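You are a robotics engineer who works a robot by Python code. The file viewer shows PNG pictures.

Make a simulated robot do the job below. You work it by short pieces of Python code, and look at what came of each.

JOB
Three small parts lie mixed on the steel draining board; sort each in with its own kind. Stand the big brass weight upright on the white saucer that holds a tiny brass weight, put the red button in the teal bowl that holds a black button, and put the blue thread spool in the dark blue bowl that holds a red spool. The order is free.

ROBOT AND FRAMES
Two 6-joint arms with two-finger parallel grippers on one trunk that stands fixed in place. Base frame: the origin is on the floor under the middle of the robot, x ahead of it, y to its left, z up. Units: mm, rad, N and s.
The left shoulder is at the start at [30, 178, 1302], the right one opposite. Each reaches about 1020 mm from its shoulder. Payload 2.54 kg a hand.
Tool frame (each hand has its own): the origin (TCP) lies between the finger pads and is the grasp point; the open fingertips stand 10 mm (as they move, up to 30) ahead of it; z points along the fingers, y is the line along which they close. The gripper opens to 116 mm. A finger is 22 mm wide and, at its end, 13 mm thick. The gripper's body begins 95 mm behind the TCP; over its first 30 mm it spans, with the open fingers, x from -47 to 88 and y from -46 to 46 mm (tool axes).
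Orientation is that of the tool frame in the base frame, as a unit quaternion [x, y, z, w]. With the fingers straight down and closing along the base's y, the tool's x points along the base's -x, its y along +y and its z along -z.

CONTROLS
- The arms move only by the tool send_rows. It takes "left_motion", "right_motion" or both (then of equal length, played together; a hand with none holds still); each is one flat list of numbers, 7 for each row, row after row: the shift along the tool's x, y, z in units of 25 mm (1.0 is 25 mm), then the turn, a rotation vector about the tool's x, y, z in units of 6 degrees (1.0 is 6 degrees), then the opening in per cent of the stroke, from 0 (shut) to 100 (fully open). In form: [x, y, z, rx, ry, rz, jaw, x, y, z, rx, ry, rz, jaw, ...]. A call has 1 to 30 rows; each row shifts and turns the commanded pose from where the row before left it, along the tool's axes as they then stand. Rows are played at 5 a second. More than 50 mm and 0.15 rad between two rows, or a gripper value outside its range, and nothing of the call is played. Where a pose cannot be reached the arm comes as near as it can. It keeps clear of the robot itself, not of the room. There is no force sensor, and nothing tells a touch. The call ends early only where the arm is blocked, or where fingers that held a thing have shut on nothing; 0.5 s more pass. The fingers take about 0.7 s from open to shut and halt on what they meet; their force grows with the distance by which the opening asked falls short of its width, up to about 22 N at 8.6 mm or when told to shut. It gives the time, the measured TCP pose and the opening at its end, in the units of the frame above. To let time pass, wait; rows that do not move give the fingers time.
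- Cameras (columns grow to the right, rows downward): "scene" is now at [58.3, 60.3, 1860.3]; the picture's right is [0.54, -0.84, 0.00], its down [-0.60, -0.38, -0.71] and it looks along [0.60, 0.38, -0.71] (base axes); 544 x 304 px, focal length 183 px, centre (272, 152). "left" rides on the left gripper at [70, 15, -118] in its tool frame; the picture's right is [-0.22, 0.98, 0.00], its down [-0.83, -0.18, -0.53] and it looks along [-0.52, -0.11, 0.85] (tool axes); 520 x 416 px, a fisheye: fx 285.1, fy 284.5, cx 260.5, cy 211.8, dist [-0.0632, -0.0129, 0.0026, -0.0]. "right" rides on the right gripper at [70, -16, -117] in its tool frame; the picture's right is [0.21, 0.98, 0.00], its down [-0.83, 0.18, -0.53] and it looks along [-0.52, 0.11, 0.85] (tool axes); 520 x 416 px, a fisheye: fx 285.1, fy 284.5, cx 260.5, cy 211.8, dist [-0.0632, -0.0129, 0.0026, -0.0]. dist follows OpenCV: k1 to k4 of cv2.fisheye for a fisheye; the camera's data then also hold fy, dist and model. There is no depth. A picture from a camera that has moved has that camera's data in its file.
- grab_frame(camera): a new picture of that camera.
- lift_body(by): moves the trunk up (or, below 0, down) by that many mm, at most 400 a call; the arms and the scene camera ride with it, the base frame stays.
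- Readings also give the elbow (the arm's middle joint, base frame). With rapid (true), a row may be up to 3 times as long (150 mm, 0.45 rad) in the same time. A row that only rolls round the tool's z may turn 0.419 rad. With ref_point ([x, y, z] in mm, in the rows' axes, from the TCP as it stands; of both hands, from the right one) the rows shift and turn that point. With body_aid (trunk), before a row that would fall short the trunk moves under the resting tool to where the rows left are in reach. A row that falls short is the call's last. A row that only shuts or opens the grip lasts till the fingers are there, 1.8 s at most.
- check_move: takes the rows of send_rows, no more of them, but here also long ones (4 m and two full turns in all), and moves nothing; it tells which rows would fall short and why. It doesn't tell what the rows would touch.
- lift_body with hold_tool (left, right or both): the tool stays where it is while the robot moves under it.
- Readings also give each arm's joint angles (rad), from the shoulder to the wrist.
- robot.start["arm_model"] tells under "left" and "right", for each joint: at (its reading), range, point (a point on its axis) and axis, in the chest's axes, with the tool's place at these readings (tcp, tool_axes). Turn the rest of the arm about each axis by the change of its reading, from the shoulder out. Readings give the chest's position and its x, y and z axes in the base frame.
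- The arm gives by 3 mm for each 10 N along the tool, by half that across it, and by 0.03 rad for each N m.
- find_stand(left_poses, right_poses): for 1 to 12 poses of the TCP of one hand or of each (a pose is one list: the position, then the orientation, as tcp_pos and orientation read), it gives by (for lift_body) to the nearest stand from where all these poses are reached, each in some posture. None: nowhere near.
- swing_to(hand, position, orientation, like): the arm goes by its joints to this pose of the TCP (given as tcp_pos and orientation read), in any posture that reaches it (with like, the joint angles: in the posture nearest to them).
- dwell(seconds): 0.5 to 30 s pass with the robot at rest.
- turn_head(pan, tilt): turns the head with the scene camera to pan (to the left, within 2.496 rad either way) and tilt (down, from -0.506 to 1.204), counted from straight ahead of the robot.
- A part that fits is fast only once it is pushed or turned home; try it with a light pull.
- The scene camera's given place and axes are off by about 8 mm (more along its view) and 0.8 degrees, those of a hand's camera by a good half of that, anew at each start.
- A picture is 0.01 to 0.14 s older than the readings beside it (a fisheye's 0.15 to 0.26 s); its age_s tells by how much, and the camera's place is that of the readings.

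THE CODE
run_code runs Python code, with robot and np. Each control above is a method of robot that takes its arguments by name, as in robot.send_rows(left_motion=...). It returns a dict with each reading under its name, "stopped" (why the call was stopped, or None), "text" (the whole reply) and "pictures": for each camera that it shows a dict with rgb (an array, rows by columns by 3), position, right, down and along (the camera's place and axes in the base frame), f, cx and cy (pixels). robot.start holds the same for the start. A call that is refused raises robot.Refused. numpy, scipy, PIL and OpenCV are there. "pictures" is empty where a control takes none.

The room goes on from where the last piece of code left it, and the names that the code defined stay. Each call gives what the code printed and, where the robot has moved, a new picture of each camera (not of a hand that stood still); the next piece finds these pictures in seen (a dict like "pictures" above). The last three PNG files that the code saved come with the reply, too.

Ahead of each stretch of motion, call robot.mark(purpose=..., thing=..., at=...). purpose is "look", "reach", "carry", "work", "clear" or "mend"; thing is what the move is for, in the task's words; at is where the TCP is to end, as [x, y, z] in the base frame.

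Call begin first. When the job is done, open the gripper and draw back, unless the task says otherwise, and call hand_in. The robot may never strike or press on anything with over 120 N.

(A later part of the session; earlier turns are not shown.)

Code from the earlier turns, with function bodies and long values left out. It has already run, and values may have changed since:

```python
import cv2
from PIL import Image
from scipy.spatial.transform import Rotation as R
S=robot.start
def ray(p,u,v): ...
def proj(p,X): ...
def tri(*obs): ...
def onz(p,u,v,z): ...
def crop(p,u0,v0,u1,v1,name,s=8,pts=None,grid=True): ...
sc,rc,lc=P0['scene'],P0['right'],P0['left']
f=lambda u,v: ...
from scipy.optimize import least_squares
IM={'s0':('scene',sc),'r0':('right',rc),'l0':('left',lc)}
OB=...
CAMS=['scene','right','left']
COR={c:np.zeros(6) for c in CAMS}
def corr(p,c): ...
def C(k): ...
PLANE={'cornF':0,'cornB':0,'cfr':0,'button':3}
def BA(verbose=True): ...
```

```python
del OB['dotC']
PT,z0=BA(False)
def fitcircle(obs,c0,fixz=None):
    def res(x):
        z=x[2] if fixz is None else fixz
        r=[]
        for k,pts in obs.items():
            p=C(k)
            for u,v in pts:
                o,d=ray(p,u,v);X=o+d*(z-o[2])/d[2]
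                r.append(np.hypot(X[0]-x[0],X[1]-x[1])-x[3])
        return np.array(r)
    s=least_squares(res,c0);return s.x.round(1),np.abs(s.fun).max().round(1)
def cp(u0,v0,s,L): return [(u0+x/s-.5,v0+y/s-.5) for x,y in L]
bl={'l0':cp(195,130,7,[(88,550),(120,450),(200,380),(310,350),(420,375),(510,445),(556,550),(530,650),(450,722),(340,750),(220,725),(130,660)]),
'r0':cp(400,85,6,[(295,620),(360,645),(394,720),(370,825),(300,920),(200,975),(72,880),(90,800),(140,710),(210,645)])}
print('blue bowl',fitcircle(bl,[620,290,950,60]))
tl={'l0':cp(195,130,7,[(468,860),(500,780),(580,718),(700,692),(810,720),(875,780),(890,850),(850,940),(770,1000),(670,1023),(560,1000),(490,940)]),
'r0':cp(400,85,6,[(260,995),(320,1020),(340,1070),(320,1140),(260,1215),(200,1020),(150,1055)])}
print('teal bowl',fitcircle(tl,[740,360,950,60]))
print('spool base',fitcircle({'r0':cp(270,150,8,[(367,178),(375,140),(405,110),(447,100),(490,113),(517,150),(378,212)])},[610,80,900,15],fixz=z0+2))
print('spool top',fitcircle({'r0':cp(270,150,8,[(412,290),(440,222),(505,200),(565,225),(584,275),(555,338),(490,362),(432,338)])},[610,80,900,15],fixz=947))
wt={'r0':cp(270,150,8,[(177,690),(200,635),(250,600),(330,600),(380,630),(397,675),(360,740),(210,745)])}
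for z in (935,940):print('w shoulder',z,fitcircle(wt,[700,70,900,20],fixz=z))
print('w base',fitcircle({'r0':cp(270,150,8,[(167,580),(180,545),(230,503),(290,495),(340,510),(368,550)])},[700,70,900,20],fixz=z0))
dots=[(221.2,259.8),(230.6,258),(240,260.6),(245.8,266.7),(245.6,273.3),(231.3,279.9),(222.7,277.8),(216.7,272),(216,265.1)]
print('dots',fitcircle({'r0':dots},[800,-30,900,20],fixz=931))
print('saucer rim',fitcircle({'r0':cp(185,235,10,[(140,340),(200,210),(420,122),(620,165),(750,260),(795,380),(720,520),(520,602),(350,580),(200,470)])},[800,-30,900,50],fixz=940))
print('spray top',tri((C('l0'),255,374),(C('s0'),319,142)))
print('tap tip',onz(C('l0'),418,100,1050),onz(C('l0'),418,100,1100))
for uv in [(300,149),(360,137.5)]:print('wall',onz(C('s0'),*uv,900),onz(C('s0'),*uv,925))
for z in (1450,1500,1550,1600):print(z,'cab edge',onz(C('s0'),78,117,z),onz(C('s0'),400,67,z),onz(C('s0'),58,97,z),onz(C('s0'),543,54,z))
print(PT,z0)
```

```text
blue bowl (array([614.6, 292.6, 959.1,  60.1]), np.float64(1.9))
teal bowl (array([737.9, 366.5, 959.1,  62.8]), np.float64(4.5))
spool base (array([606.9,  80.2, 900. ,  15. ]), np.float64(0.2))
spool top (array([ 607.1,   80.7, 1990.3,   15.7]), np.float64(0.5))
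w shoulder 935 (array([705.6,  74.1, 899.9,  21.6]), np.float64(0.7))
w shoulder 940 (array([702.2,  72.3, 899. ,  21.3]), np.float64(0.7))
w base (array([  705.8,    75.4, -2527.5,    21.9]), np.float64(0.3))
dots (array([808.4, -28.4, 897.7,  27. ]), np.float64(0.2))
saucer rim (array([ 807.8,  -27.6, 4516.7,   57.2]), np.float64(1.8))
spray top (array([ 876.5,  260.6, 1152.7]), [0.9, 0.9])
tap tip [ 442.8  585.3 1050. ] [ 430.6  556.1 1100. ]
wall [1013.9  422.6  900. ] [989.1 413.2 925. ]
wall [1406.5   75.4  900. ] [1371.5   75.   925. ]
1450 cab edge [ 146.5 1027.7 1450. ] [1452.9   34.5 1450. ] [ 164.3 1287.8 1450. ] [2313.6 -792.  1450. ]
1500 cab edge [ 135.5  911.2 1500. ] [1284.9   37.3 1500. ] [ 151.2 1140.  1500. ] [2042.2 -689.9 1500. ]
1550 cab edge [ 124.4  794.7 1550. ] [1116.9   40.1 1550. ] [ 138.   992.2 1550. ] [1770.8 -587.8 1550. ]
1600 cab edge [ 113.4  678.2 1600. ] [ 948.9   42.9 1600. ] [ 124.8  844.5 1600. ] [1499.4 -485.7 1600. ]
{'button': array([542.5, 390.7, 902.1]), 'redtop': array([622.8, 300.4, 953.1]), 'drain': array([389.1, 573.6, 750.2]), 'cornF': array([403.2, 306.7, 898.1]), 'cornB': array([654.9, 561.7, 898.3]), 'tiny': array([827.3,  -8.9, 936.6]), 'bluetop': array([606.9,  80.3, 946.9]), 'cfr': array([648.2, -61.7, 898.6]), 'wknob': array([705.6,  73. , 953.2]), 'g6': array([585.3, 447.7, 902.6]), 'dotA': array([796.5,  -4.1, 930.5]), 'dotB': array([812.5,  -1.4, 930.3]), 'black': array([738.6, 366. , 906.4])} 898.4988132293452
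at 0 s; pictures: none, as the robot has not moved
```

```python
R0=R.from_quat([0,1,0,0])
def ori(yaw): return R.from_euler('z',yaw,degrees=True)*R0
ST=dict(S)
CMD={h:[np.array(S[h+'_tcp_pos'],float),R.from_quat(S[h+'_orientation']),116.] for h in('left','right')}
from scipy.interpolate import PchipInterpolator
def plan(h,pts,rot=None,w=None,v=32,wspan=(0,1),rspan=(0,1),n=None,rnd=35):
    p0,r0,w0=CMD[h];rot=r0 if rot is None else rot;w=w0 if w is None else w
    W=[p0]+[np.array(p,float) for p in pts];path=[W[0]]
    for i in range(1,len(W)-1):
        a,b=W[i-1]-W[i],W[i+1]-W[i];la,lb=np.linalg.norm(a),np.linalg.norm(b)
        A=W[i]+a/la*min(rnd,la/2);B=W[i]+b/lb*min(rnd,lb/2)
        path+=[(1-t)**2*A+2*t*(1-t)*W[i]+t*t*B for t in np.linspace(0,1,12)]
    path=np.array(path+[W[-1]]);s=np.r_[0,np.cumsum(np.linalg.norm(np.diff(path,axis=0),axis=1))]
    rv=(r0.inv()*rot).as_rotvec()
    if n is None:n=int(max(2,np.ceil(1.5*s[-1]/v),np.ceil(1.5*np.linalg.norm(rv)/(rspan[1]-rspan[0])/.13)))
    rows=[];p,r=p0,r0
    for i in range(1,n+1):
        t=i/n;e=t*t*(3-2*t)
        q=np.array([np.interp(e*s[-1],s,path[:,j]) for j in range(3)])
        sp=lambda a:np.clip((e-a[0])/(a[1]-a[0]),0,1)
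        rq=r0*R.from_rotvec(rv*sp(rspan))
        rows+=list(r.inv().apply(q-p)/25)+list(np.degrees((r.inv()*rq).as_rotvec())/6)+[float(np.clip((w0+(w-w0)*sp(wspan))/1.16,0,100))]
        p,r=q,rq
    return [float(x) for x in rows],[p,r,w]
def show(r,hs=('left','right')):
    print('t',r['t'],'stopped',r['stopped'],'chest',r.get('chest position'))
    for h in hs:
        e=(R.from_quat(r[h+'_orientation'])*CMD[h][1].inv()).as_rotvec()
        print(h,r[h+'_tcp_pos'],'cmd',CMD[h][0].round(1),'roterr',e.round(4),'w',r[h+'_width'],'elbow',r[h+'_elbow'])
def go(h,pts,**k):
    global ST
    rows,end=plan(h,pts,**k)
    ST=robot.send_rows(**{h+'_motion':rows});CMD[h]=end;show(ST,(h,));return ST
def grip(h,w):
    global ST
    ws=w if isinstance(w,(list,tuple)) else [w]
    ST=robot.send_rows(**{h+'_motion':sum([[0,0,0,0,0,0,x/1.16] for x in ws],[])});CMD[h][2]=ws[-1];show(ST,(h,));return ST
q=lambda y:list(ori(y).as_quat())
print(robot.find_stand(left_poses=[[542,391,915]+q(20),[738,366,940]+q(20),[738,366,1050]+q(20)],right_poses=[[607,80,930]+q(45),[599,277,935]+q(45),[706,74,925]+q(45),[802,-34,955]+q(45),[802,-34,1080]+q(45)])['text'])
rows,_=plan('right',[[607,80,1020],[607,80,930],[607,80,1030],[599,277,1030],[599,277,935],[599,277,1030],[706,74,1030],[706,74,925],[802,-34,1000],[802,-34,950]],rot=ori(45),n=30,rspan=(0,.15),rnd=1)
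print(robot.check_move(right_motion=rows)['text'])
rows,_=plan('left',[[542,391,1020],[542,391,915],[542,391,1020],[738,366,1020],[738,366,935]],rot=ori(20),n=30,rspan=(0,.15),rnd=1)
print(robot.check_move(left_motion=rows)['text'])
```

```text
by: None
right hand would fall short: row 25, 26, 27, 28, 29, 30 (row 25: joint 2 at its end (1 is at the shoulder); short by 10.0 mm and 0.0 rad; no clear posture reaches the last pose from here; it does with the tool turned by [0.367, -0.367, 0.0] rad about the base axes; with body_aid the robot looks for a place from which the rows are in reach)
every row is in reach
at 0 s; pictures: scene
```

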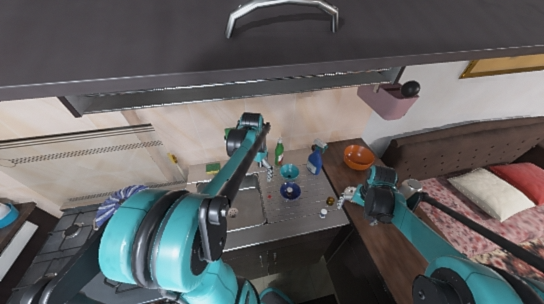

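```python
def orit(yaw,tilt=0,tdir=0):
    # fingers lean forward (tips toward azimuth tdir) by tilt degrees
    a=np.radians(tdir);ax=np.array([np.sin(a),-np.cos(a),0])
    return R.from_rotvec(ax*np.radians(tilt))*ori(yaw)
print(orit(0,20,0).apply([0,0,1]))
def fs(h,p,r):
    return robot.find_stand(**{h+'_poses':[[float(x) for x in list(p)+list(r.as_quat())]]})['text']
for nm,h,p,y,td in [('btn','left',[542,391,915],20,22),('teal','left',[738,366,940],20,15),('spool','right',[607,80,930],45,24),('bowl','right',[599,277,935],45,39),('wt','right',[706,74,925],45,20),('saucer','right',[802,-34,955],45,11),('saucerup','right',[802,-34,1030],45,11)]:
    print(nm,[(t,fs(h,p,orit(y,t,td))) for t in (0,5,10,15,20,25,30)])
```

```text
[ 0.34202014  0.         -0.93969262]
btn [(0, 'by: 0.0'), (5, 'by: 0.0'), (10, 'by: 0.0'), (15, 'by: 0.0'), (20, 'by: -100.0'), (25, 'by: -100.0'), (30, 'by: -100.0')]
teal [(0, 'by: -100.0'), (5, 'by: -100.0'), (10, 'by: -100.0'), (15, 'by: -100.0'), (20, 'by: -100.0'), (25, 'by: -100.0'), (30, 'by: 0.0')]
spool [(0, 'by: -100.0'), (5, 'by: 0.0'), (10, 'by: 0.0'), (15, 'by: 0.0'), (20, 'by: 0.0'), (25, 'by: 0.0'), (30, 'by: 0.0')]
bowl [(0, 'by: -100.0'), (5, 'by: -100.0'), (10, 'by: -100.0'), (15, 'by: -100.0'), (20, 'by: -100.0'), (25, 'by: -100.0'), (30, 'by: 0.0')]
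wt [(0, 'by: -100.0'), (5, 'by: -100.0'), (10, 'by: -100.0'), (15, 'by: -100.0'), (20, 'by: -100.0'), (25, 'by: -100.0'), (30, 'by: 0.0')]
saucer [(0, 'by: None'), (5, 'by: None'), (10, 'by: None'), (15, 'by: -100.0'), (20, 'by: -100.0'), (25, 'by: -100.0'), (30, 'by: -100.0')]
saucerup [(0, 'by: None'), (5, 'by: None'), (10, 'by: None'), (15, 'by: 0.0'), (20, 'by: 0.0'), (25, 'by: 0.0'), (30, 'by: 0.0')]
at 0 s; pictures: scene
```

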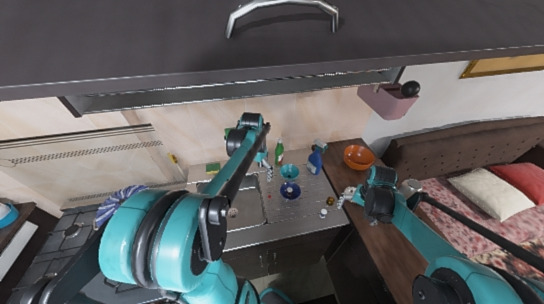

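```python
robot.mark(purpose='reach',thing='red button',at=[425,371,1177])
ST=robot.lift_body(by=-100)
print(ST['text'])
for h in CMD: CMD[h][0]=CMD[h][0]+[0,0,-100]
show(ST)
```

```text
t: 1.8
left_tcp_pos: [424.0, 371.7, 1178.2]
left_orientation: [0.0, 1.0, 0.0, -0.001]
left_width: 115.9
left_joint angles: [0.449, 0.077, 0.0, 1.972, -0.002, 1.564, -0.449]
left_elbow: [53.8, 187.1, 1553.7]
right_tcp_pos: [535.4, -38.8, 1072.7]
right_orientation: [0.0, 1.0, -0.001, -0.001]
right_width: 115.9
right_joint angles: [-0.258, 0.454, 0.0, 2.232, 0.003, 1.564, 0.258]
right_elbow: [179.9, -139.8, 1519.7]
trunk travel left (down, up): [-250.0, 290.0]
chest position: [8.6, 8.1, 1203.1]
chest axes: [[1.0, -0.0001, -0.0068], [0.0, 1.0, -0.0065], [0.0068, 0.0065, 1.0]]
head pan, tilt: [0.567, 0.777]
t 1.8 stopped None chest [8.6, 8.1, 1203.1]
left [424.0, 371.7, 1178.2] cmd [ 424.8  371.3 1177.4] roterr [0.    0.002 0.   ] w 115.9 elbow [53.8, 187.1, 1553.7]
right [535.4, -38.8, 1072.7] cmd [ 535.2  -38.8 1070.9] roterr [0. 0. 0.] w 115.9 elbow [179.9, -139.8, 1519.7]
at 2 s; pictures: scene, right, left
```

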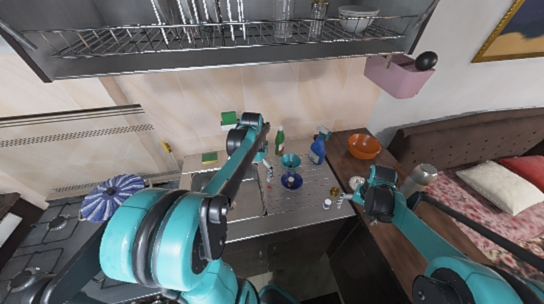

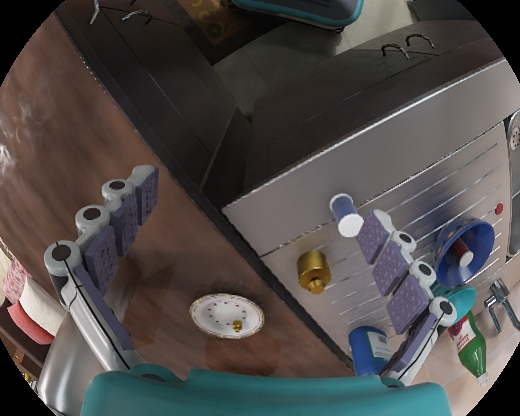

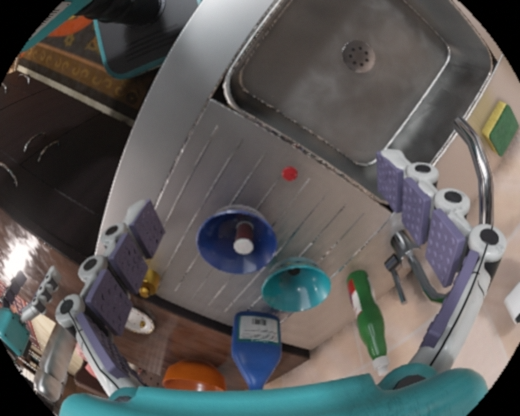

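```python
IM['s1']=('scene',seen['scene']);IM['r1']=('right',seen['right']);IM['l1']=('left',seen['left'])
def tiles(k,names,name='a.png',h=14,s=10):
    p=C(k);T=[]
    for n in names:
        u,v=proj(p,PT[n])
        if not(0<u<p['rgb'].shape[1] and 0<v<p['rgb'].shape[0]):continue
        u0,v0=int(round(u)),int(round(v))
        pad=np.pad(p['rgb'],((h+1,h+1),(h+1,h+1),(0,0)))
        im=cv2.resize(np.ascontiguousarray(pad[v0+1:v0+2*h+2,u0+1:u0+2*h+2]),None,fx=s,fy=s,interpolation=cv2.INTER_CUBIC)
        cv2.circle(im,(int((u-u0+h+.5)*s),int((v-v0+h+.5)*s)),2,(0,255,0),-1)
        cv2.putText(im,f'{n} {u:.1f},{v:.1f}',(3,14),0,.5,(255,255,0),1);T.append(im)
    while len(T)%4:T.append(T[0]*0)
    Image.fromarray(np.vstack([np.hstack(T[i:i+4]) for i in range(0,len(T),4)])).save(name)
tiles('r1',PT,'a.png');tiles('l1',PT,'b.png',h=18,s=8);crop(seen['left'],185,155,345,320,'c.png',7)
```

```text
at 2 s; pictures: a.png, b.png, c.png
```

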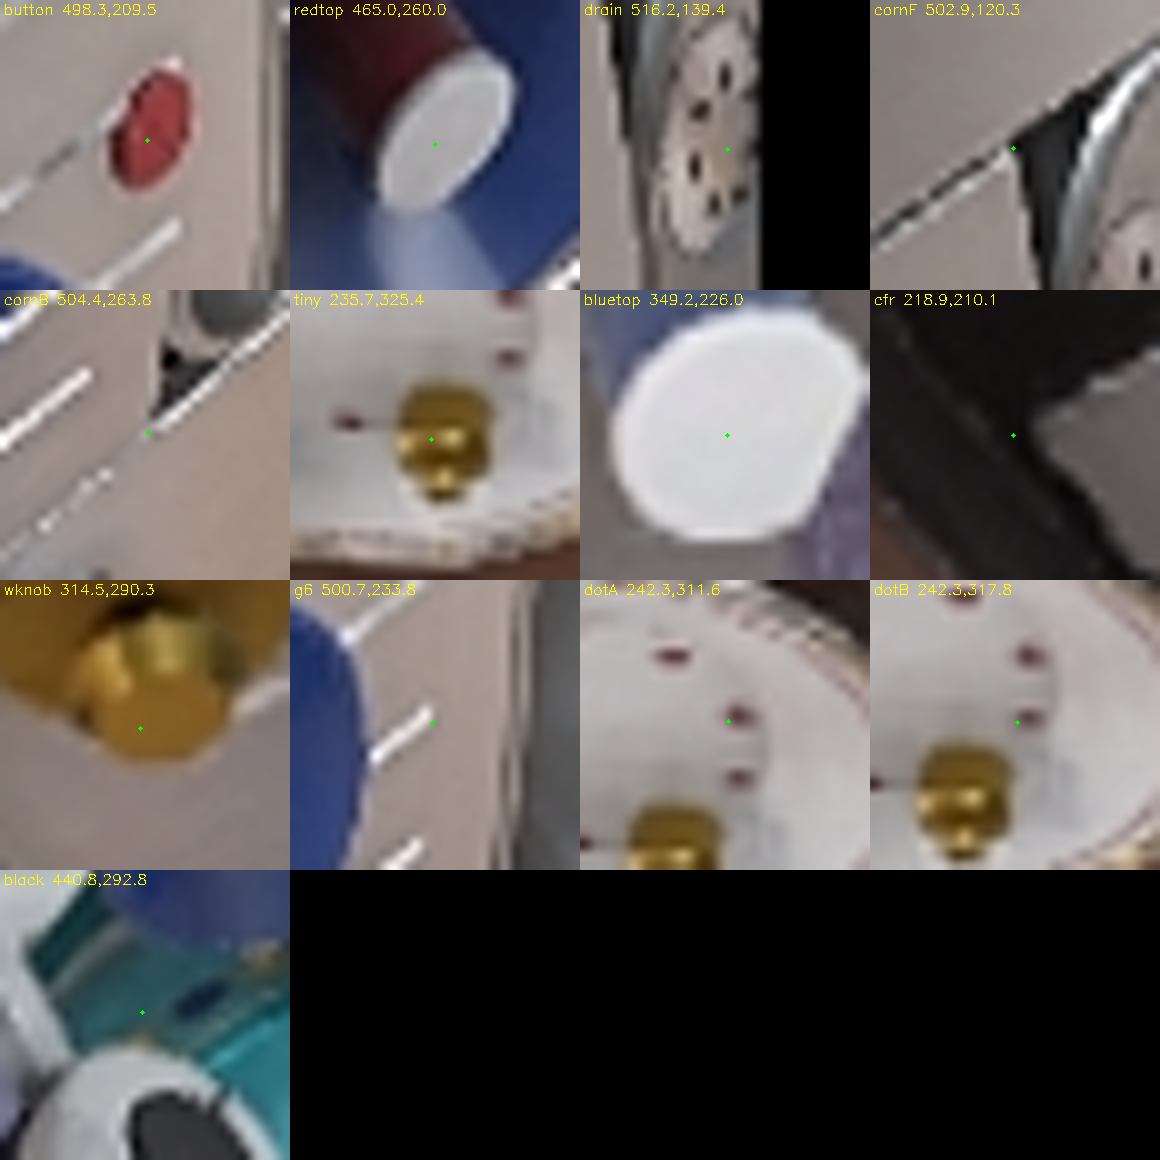

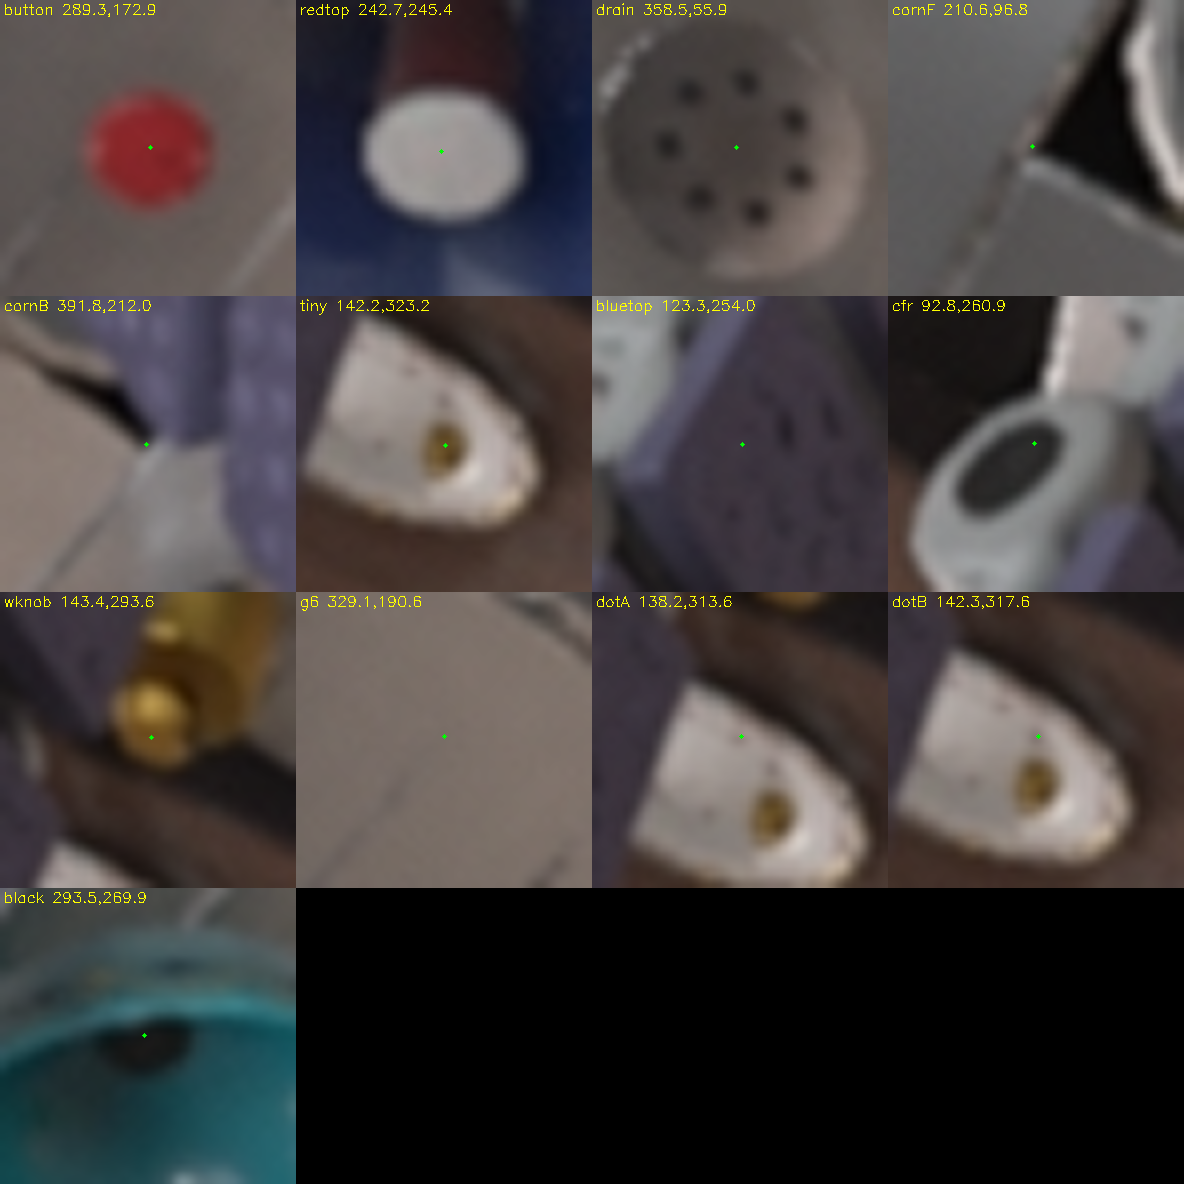

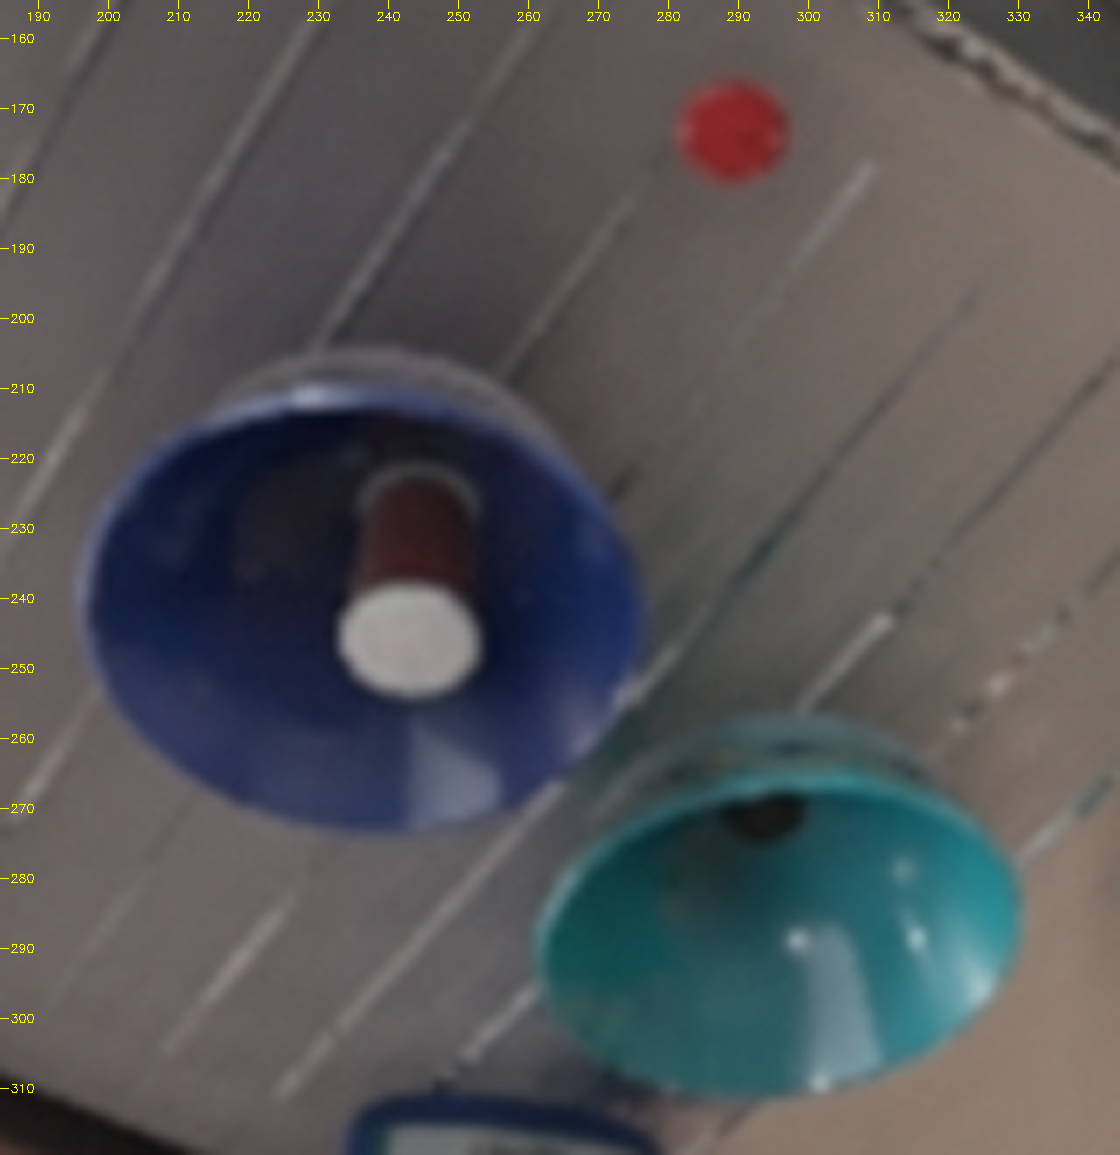

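```python
def add(k,**d):
    for n,uv in d.items():OB.setdefault(n,{})[k]=uv
add('r1',button=(498.8,208.6),redtop=(466.1,258.7),cornF=(502.9,120.1),cornB=(505.1,262.6),tiny=(237,325),bluetop=(350.4,225),cfr=(220.6,208.7),wknob=(316.6,289.2),dotA=(243.5,311.2),dotB=(243.5,317.4))
add('l1',button=(289.3,173.3),redtop=(243,246),drain=(358.5,55.8),cornF=(210.4,97.3),tiny=(142.1,323.5),dotA=(137.9,313.8),dotB=(142.1,317.6))
del OB['g6']
PT,z0=BA()
b=PT['button']
robot.mark(purpose='reach',thing='red button',at=[float(b[0]),float(b[1]),925])
r=go('left',[[b[0]-10,b[1]-2,1050],[b[0],b[1],980]],rot=ori(20),w=42,rnd=60,wspan=(0,.8),rspan=(0,.85),v=40)
```

```text
scene [-0.5242 -1.1596 -7.5016  0.0017 -0.0065 -0.008 ]
right [-0.7397 -0.2576 -4.0932  0.0132  0.0137  0.0024]
left [ 1.17   -0.381   6.0801 -0.0009  0.001   0.0053]
z0 900.8 3.9
button [538.9 393.  904.4] [3.2 2.8 3.9] {'r0': [-0.1, -0.4], 'l0': [0.0, 0.3], 's0': [-0.1, 0.1], 'r1': [-0.0, 0.1], 'l1': [0.1, -0.1]}
redtop [620.  303.2 953.5] [3.2 2.7 3.6] {'r0': [0.2, -0.4], 'l0': [0.0, 0.2], 's0': [-0.2, -0.4], 'r1': [-0.2, 0.2], 'l1': [-0.0, -0.1]}
drain [385.2 573.8 758.1] [3.5 4.  6. ] {'r0': [0.0, 0.1], 'l0': [-0.1, 0.1], 's0': [0.0, 0.4], 'l1': [0.1, -0.1]}
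cornF [400.4 309.4 900.5] [2.9 2.6 3.9] {'r0': [0.1, 0.2], 'l0': [-0.1, 0.3], 's0': [0.4, 0.1], 'r1': [0.0, -0.0], 'l1': [0.1, -0.3]}
cornB [650.4 563.4 900.9] [3.9 3.7 4.1] {'r0': [0.2, -0.5], 'l0': [-0.1, 0.1], 's0': [-0.4, -0.4], 'r1': [-0.2, 0.3]}
tiny [824.9  -6.7 933.8] [4.1 3.  3.9] {'r0': [0.4, 0.0], 'l0': [-0.1, -0.0], 's0': [0.2, 0.0], 'r1': [-0.3, 0.2], 'l1': [0.1, -0.4]}
bluetop [605.2  82.5 945.3] [3.6 3.2 5.1] {'r0': [0.2, -0.1], 's0': [0.1, -0.3], 'r1': [-0.1, 0.0]}
cfr [643.  -59.3 900.3] [3.6 2.8 4.2] {'r0': [0.5, -0.5], 's0': [-0.2, 0.2], 'r1': [-0.4, 0.5]}
wknob [703.3  75.6 951.3] [3.5 2.7 3.7] {'r0': [0.6, -0.2], 'l0': [0.0, 0.1], 'r1': [-0.5, 0.1]}
dotA [794.  -2. 928.] [4.  2.9 3.8] {'r0': [0.3, -0.0], 'l0': [-0.2, 0.1], 'r1': [-0.2, 0.1], 'l1': [0.2, -0.2]}
dotB [810.    0.8 927.7] [4.  2.9 3.8] {'r0': [0.3, -0.1], 'l0': [-0.1, 0.1], 'r1': [-0.3, 0.1], 'l1': [0.1, -0.1]}
black [736.2 368.6 904.5] [ 8.7  3.2 10.8] {'l0': [0.0, 0.0], 's0': [-0.0, 0.1]}
t 4.8 stopped None chest [9.2, 8.8, 1204.4]
left [539.2, 393.1, 980.9] cmd [538.9 393.  980. ] roterr [-0.003   0.0056 -0.0033] w 42.1 elbow [237.6, 264.4, 1474.4]
at 5 s; pictures: scene, left
```

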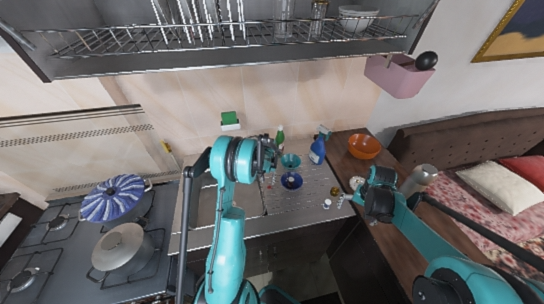

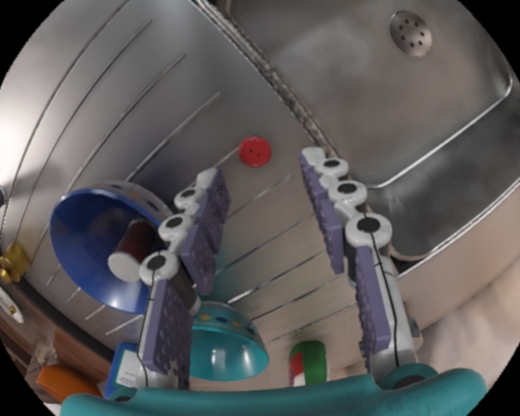

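```python
IM['l2']=('left',seen['left']);T2=dict(ST)
rr=robot.grab_frame(camera='right')['pictures']['right'];IM['r1b']=('right',rr)
tiles('l2',['button','redtop','drain','cornB','wknob','tiny'],'a.png',h=24,s=6);crop(seen['left'],160,120,390,300,'b.png',6);crop(rr,440,170,520,330,'c.png',8)
```

```text
at 5 s; pictures: a.png, b.png, c.png
```

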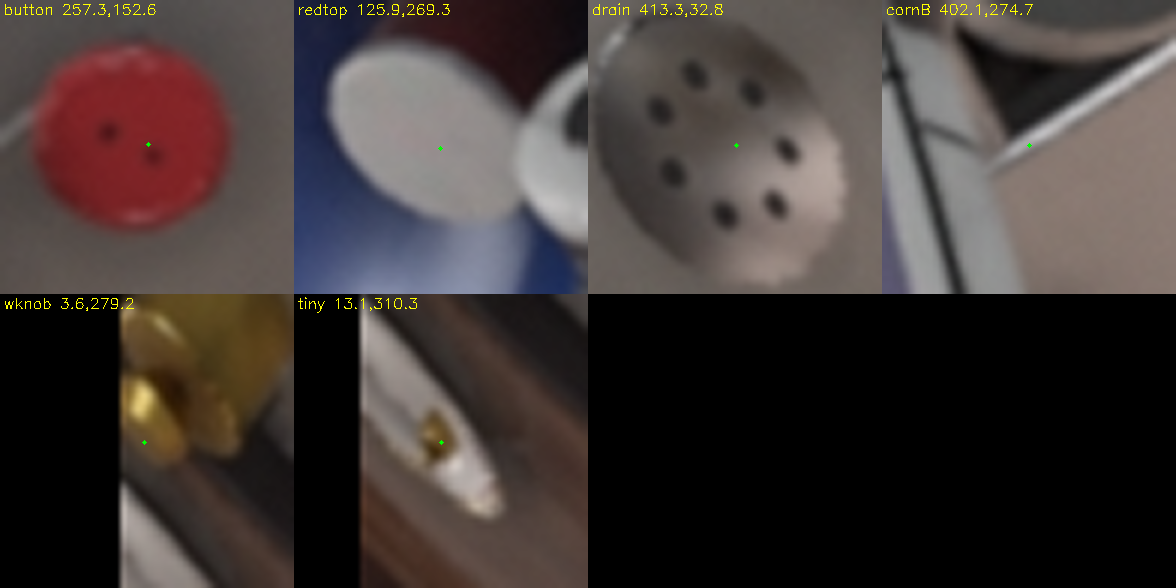

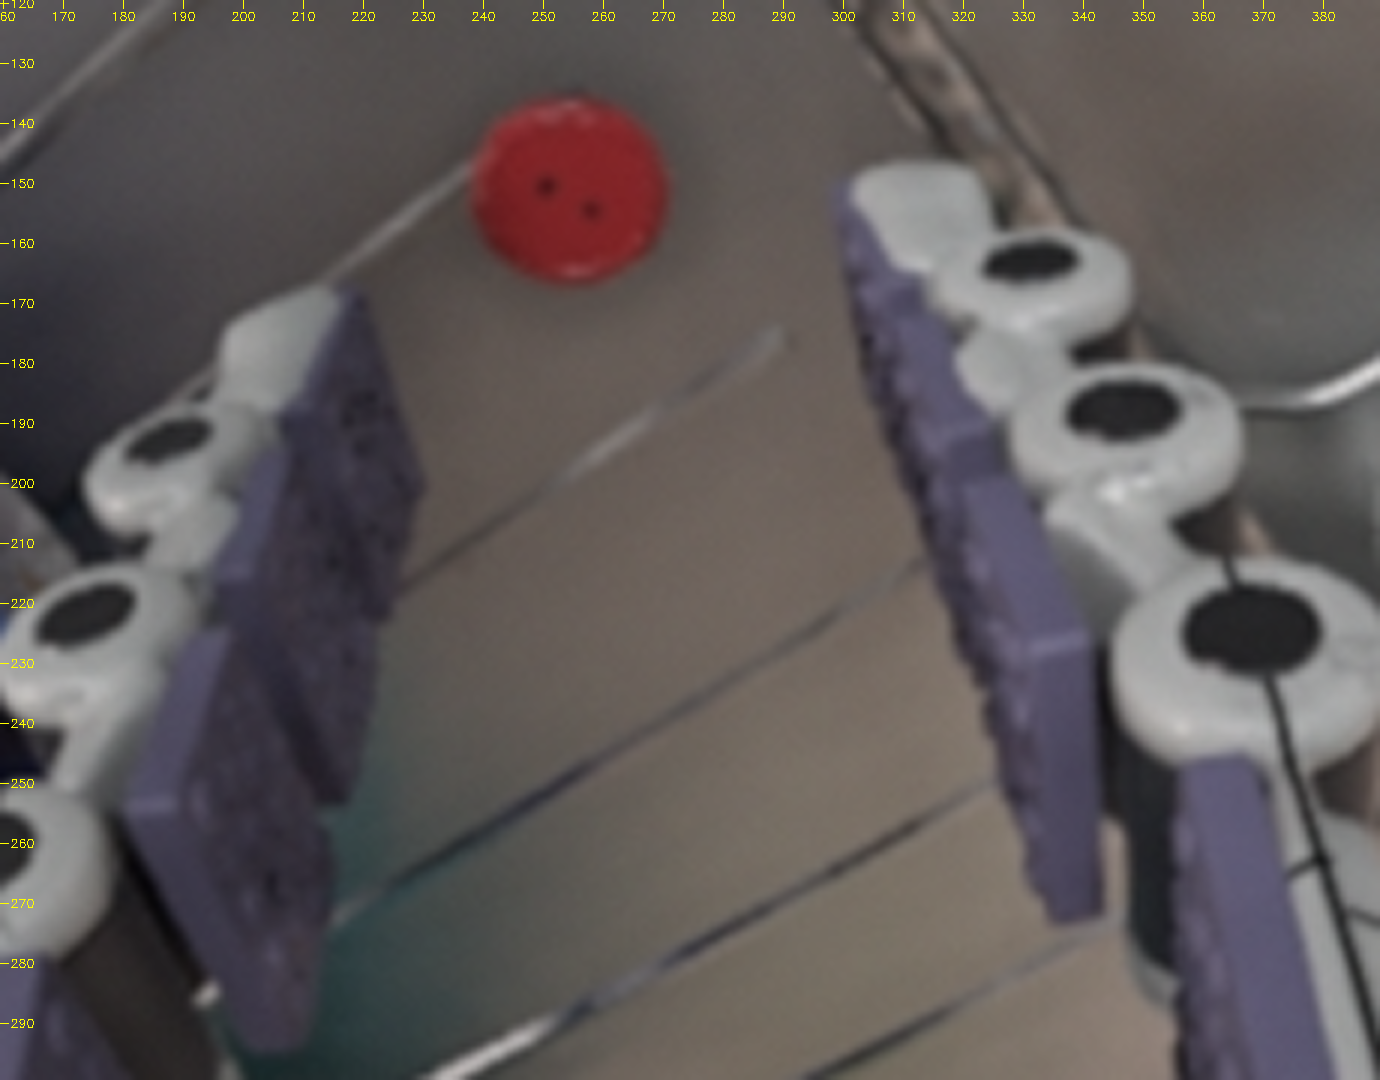

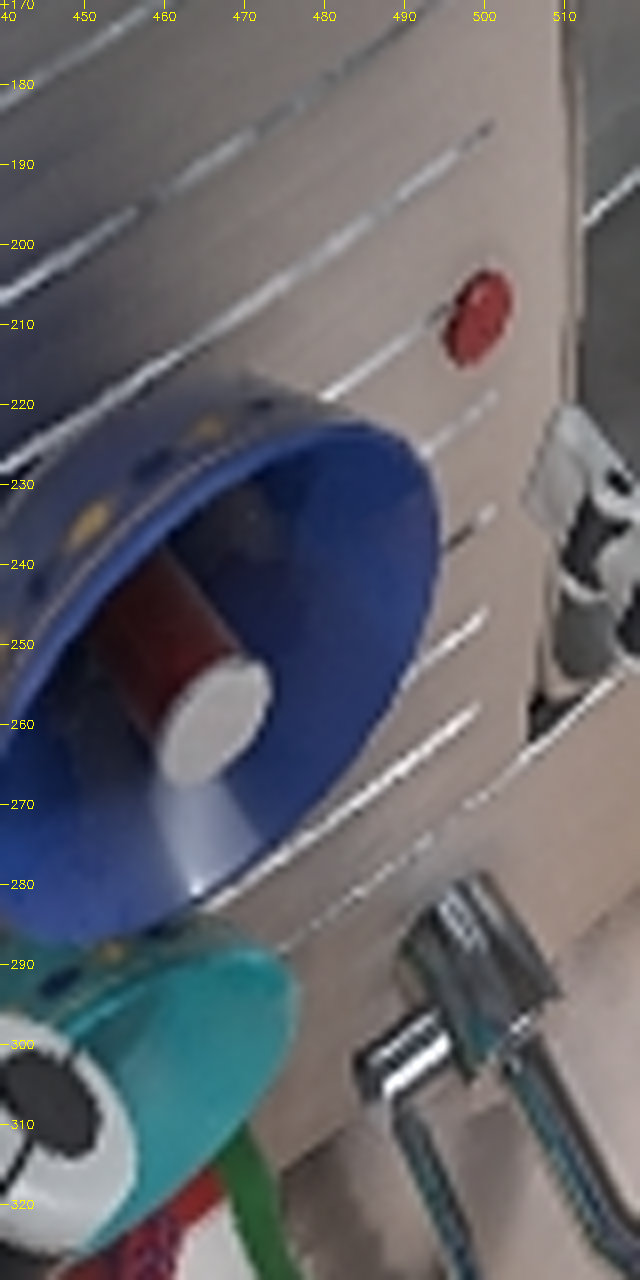

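```python
add('l2',button=(254.4,151.9),redtop=(123.9,266.7),drain=(411.2,32.2),cornB=(397.8,275),tiny=(12.1,309.3))
PT,z0=BA()
def toolcam(k,T,h,cor=True):
    p=C(k) if cor else IM[k][1];r=R.from_quat(T[h+'_orientation']).inv();q=dict(p)
    q['position']=r.apply(p['position']-np.array(T[h+'_tcp_pos']))
    for a in('right','down','along'):q[a]=r.apply(p[a])
    return q
def onax(p,u,v,i,val):
    o,d=ray(p,u,v);return (o+d*(val-o[i])/d[i]).round(1)
for cor in (True,False):
    tc=toolcam('l2',T2,'left',cor);print(tc['position'])
    print('42:',onax(tc,218.3,167.5,0,11),onax(tc,298.8,150,0,11),onax(tc,230.3,199.5,0,-11))
    print('   y:',onax(tc,218.3,167.5,1,-21),onax(tc,230.3,199.5,1,-21))
    print('116:',onax(tc,149,200,0,11),onax(tc,376.3,151.5,0,11),onax(tc,164.5,232,0,-11),onax(tc,377,188,0,-11))
    for z in (15,20,25,30,35):print(z,onax(tc,218.3,167.5,2,z),onax(tc,298.8,150,2,z),onax(tc,230.3,199.5,2,z))
    for z in (5,10,15):print(z,onax(tc,149,200,2,z),onax(tc,376.3,151.5,2,z),onax(tc,164.5,232,2,z),onax(tc,377,188,2,z))
print(fitcircle({'l2':cp(160,120,6,[(472,195),(500,125),(570,95),(640,125),(668,190),(640,258),(572,285),(500,258)])},[540,390,900,11],fixz=PT['button'][2]))
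```

```text
scene [ 0.0767 -1.2173 -6.4542  0.0013 -0.0033 -0.0076]
right [-3.0915  0.0431 -1.9634  0.0123  0.0093  0.0034]
left [ 2.221   1.9774  9.1406 -0.0003 -0.004   0.0057]
z0 897.2 3.4
button [543.  391.4 900.6] [2.  1.9 3.3] {'r0': [0.0, -0.3], 'l0': [0.3, 0.3], 's0': [-0.1, 0.0], 'r1': [-0.1, 0.1], 'l1': [0.2, -0.2], 'l2': [-0.2, -0.0]}
redtop [623.8 300.8 949.9] [2.1 2.  3.2] {'r0': [0.3, -0.5], 'l0': [0.1, 0.0], 's0': [-0.2, -0.4], 'r1': [-0.4, -0.0], 'l1': [-0.2, -0.5], 'l2': [-0.0, 0.4]}
drain [389.  572.6 752.9] [2.  2.2 4. ] {'r0': [0.2, -0.1], 'l0': [-0.0, 0.2], 's0': [-0.0, 0.5], 'l1': [-0.0, -0.1], 'l2': [0.0, 0.1]}
cornF [403.7 307.4 897. ] [2.  1.9 3.3] {'r0': [0.2, 0.1], 'l0': [-0.0, 0.4], 's0': [0.3, 0.1], 'r1': [-0.0, -0.1], 'l1': [0.0, -0.3]}
cornB [655.5 559.5 897.5] [2.5 2.4 3.5] {'r0': [-0.0, -0.3], 'l0': [-0.8, 0.7], 's0': [-0.1, -0.3], 'r1': [-0.5, 0.5], 'l2': [0.6, -0.3]}
tiny [827.5 -10.6 932.6] [3.3 2.5 3.7] {'r0': [0.6, 0.1], 'l0': [-0.2, -0.0], 's0': [0.2, 0.0], 'r1': [-0.4, 0.2], 'l1': [-0.2, -0.4], 'l2': [0.3, -0.0]}
bluetop [607.9  79.2 943.5] [3.1 2.9 5. ] {'r0': [0.3, -0.1], 's0': [0.1, -0.3], 'r1': [-0.2, 0.0]}
cfr [646.6 -62.9 896.8] [2.8 2.4 3.6] {'r0': [0.6, -0.4], 's0': [-0.2, 0.2], 'r1': [-0.5, 0.4]}
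wknob [706.4  72.2 949.3] [2.8 2.3 3.6] {'r0': [0.8, -0.2], 'l0': [0.0, 0.0], 'r1': [-0.6, 0.1]}
dotA [797.3  -5.8 926.1] [3.3 2.5 3.8] {'r0': [0.4, 0.0], 'l0': [-0.1, 0.1], 'r1': [-0.3, 0.1], 'l1': [0.1, -0.3]}
dotB [813.3  -3.1 925.8] [3.4 2.5 3.8] {'r0': [0.4, -0.1], 'l0': [-0.1, 0.1], 'r1': [-0.4, 0.1], 'l1': [0.1, -0.2]}
black [740.5 365.8 901. ] [ 8.2  2.3 10.7] {'l0': [0.0, 0.0], 's0': [-0.0, 0.1]}
[  63.91740115   16.55539842 -110.40525374]
42: [ 11.  -18.   27.6] [11.  25.3 28.3] [-11.  -17.8  30.6]
   y: [  6.5 -21.   39.4] [-17.9 -21.   43.7]
116: [ 11.  -52.9   7.1] [11.  61.1  9.2] [-11.  -54.1   9.5] [-11.   61.9  12.4]
15 [ 15.8 -14.9  15. ] [16.1 24.4 15. ] [ -2.7 -14.   15. ]
20 [ 13.9 -16.1  20. ] [14.2 24.7 20. ] [ -5.4 -15.2  20. ]
25 [ 12.  -17.4  25. ] [12.3 25.  25. ] [ -8.  -16.4  25. ]
30 [ 10.1 -18.6  30. ] [10.4 25.4 30. ] [-10.7 -17.7  30. ]
35 [  8.2 -19.9  35. ] [ 8.5 25.7 35. ] [-13.3 -18.9  35. ]
5 [ 11.9 -51.7   5. ] [12.8 59.6  5. ] [ -8.2 -51.4   5. ] [-6.5 59.2  5. ]
10 [  9.7 -54.7  10. ] [10.6 61.5 10. ] [-11.3 -54.4  10. ] [-9.5 61.  10. ]
15 [  7.4 -57.6  15. ] [ 8.4 63.3 15. ] [-14.5 -57.3  15. ] [-12.6  62.9  15. ]
[  70.79653127   15.77464881 -117.07429955]
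42: [ 11.  -22.7  38.2] [11.  26.1 40. ] [-11.  -21.   36.5]
   y: [ 13.6 -21.   31.5] [-11.  -21.   36.4]
116: [ 11.  -61.6  14.5] [11.  67.  18.9] [-11.  -60.2  13. ] [-11.   66.2  17.6]
15 [ 19.9 -16.9  15. ] [20.5 24.5 15. ] [  0.4 -15.9  15. ]
20 [ 18.  -18.2  20. ] [18.6 24.8 20. ] [ -2.2 -17.1  20. ]
25 [ 16.1 -19.4  25. ] [16.7 25.1 25. ] [ -4.9 -18.3  25. ]
30 [ 14.2 -20.6  30. ] [14.8 25.4 30. ] [ -7.5 -19.5  30. ]
35 [ 12.2 -21.9  35. ] [12.9 25.8 35. ] [-10.2 -20.7  35. ]
5 [ 15.3 -56.    5. ] [17.1 61.7  5. ] [ -5.9 -55.5   5. ] [-3.3 61.4  5. ]
10 [ 13.1 -58.9  10. ] [14.9 63.6 10. ] [ -9.1 -58.4  10. ] [-6.4 63.3 10. ]
15 [ 10.8 -61.9  15. ] [12.7 65.5 15. ] [-12.2 -61.4  15. ] [-9.4 65.2 15. ]
(array([542.7, 391.5, 900. ,  11.9]), np.float64(0.4))
at 5 s; pictures: none, as the robot has not moved
```

```python
crop(IM['l1'][1],50,135,510,335,'a.png',4);crop(IM['r0'][1],40,150,470,335,'b.png',4);crop(IM['l2'][1],130,130,410,300,'c.png',6)
```

```text
at 5 s; pictures: a.png, b.png, c.png
```

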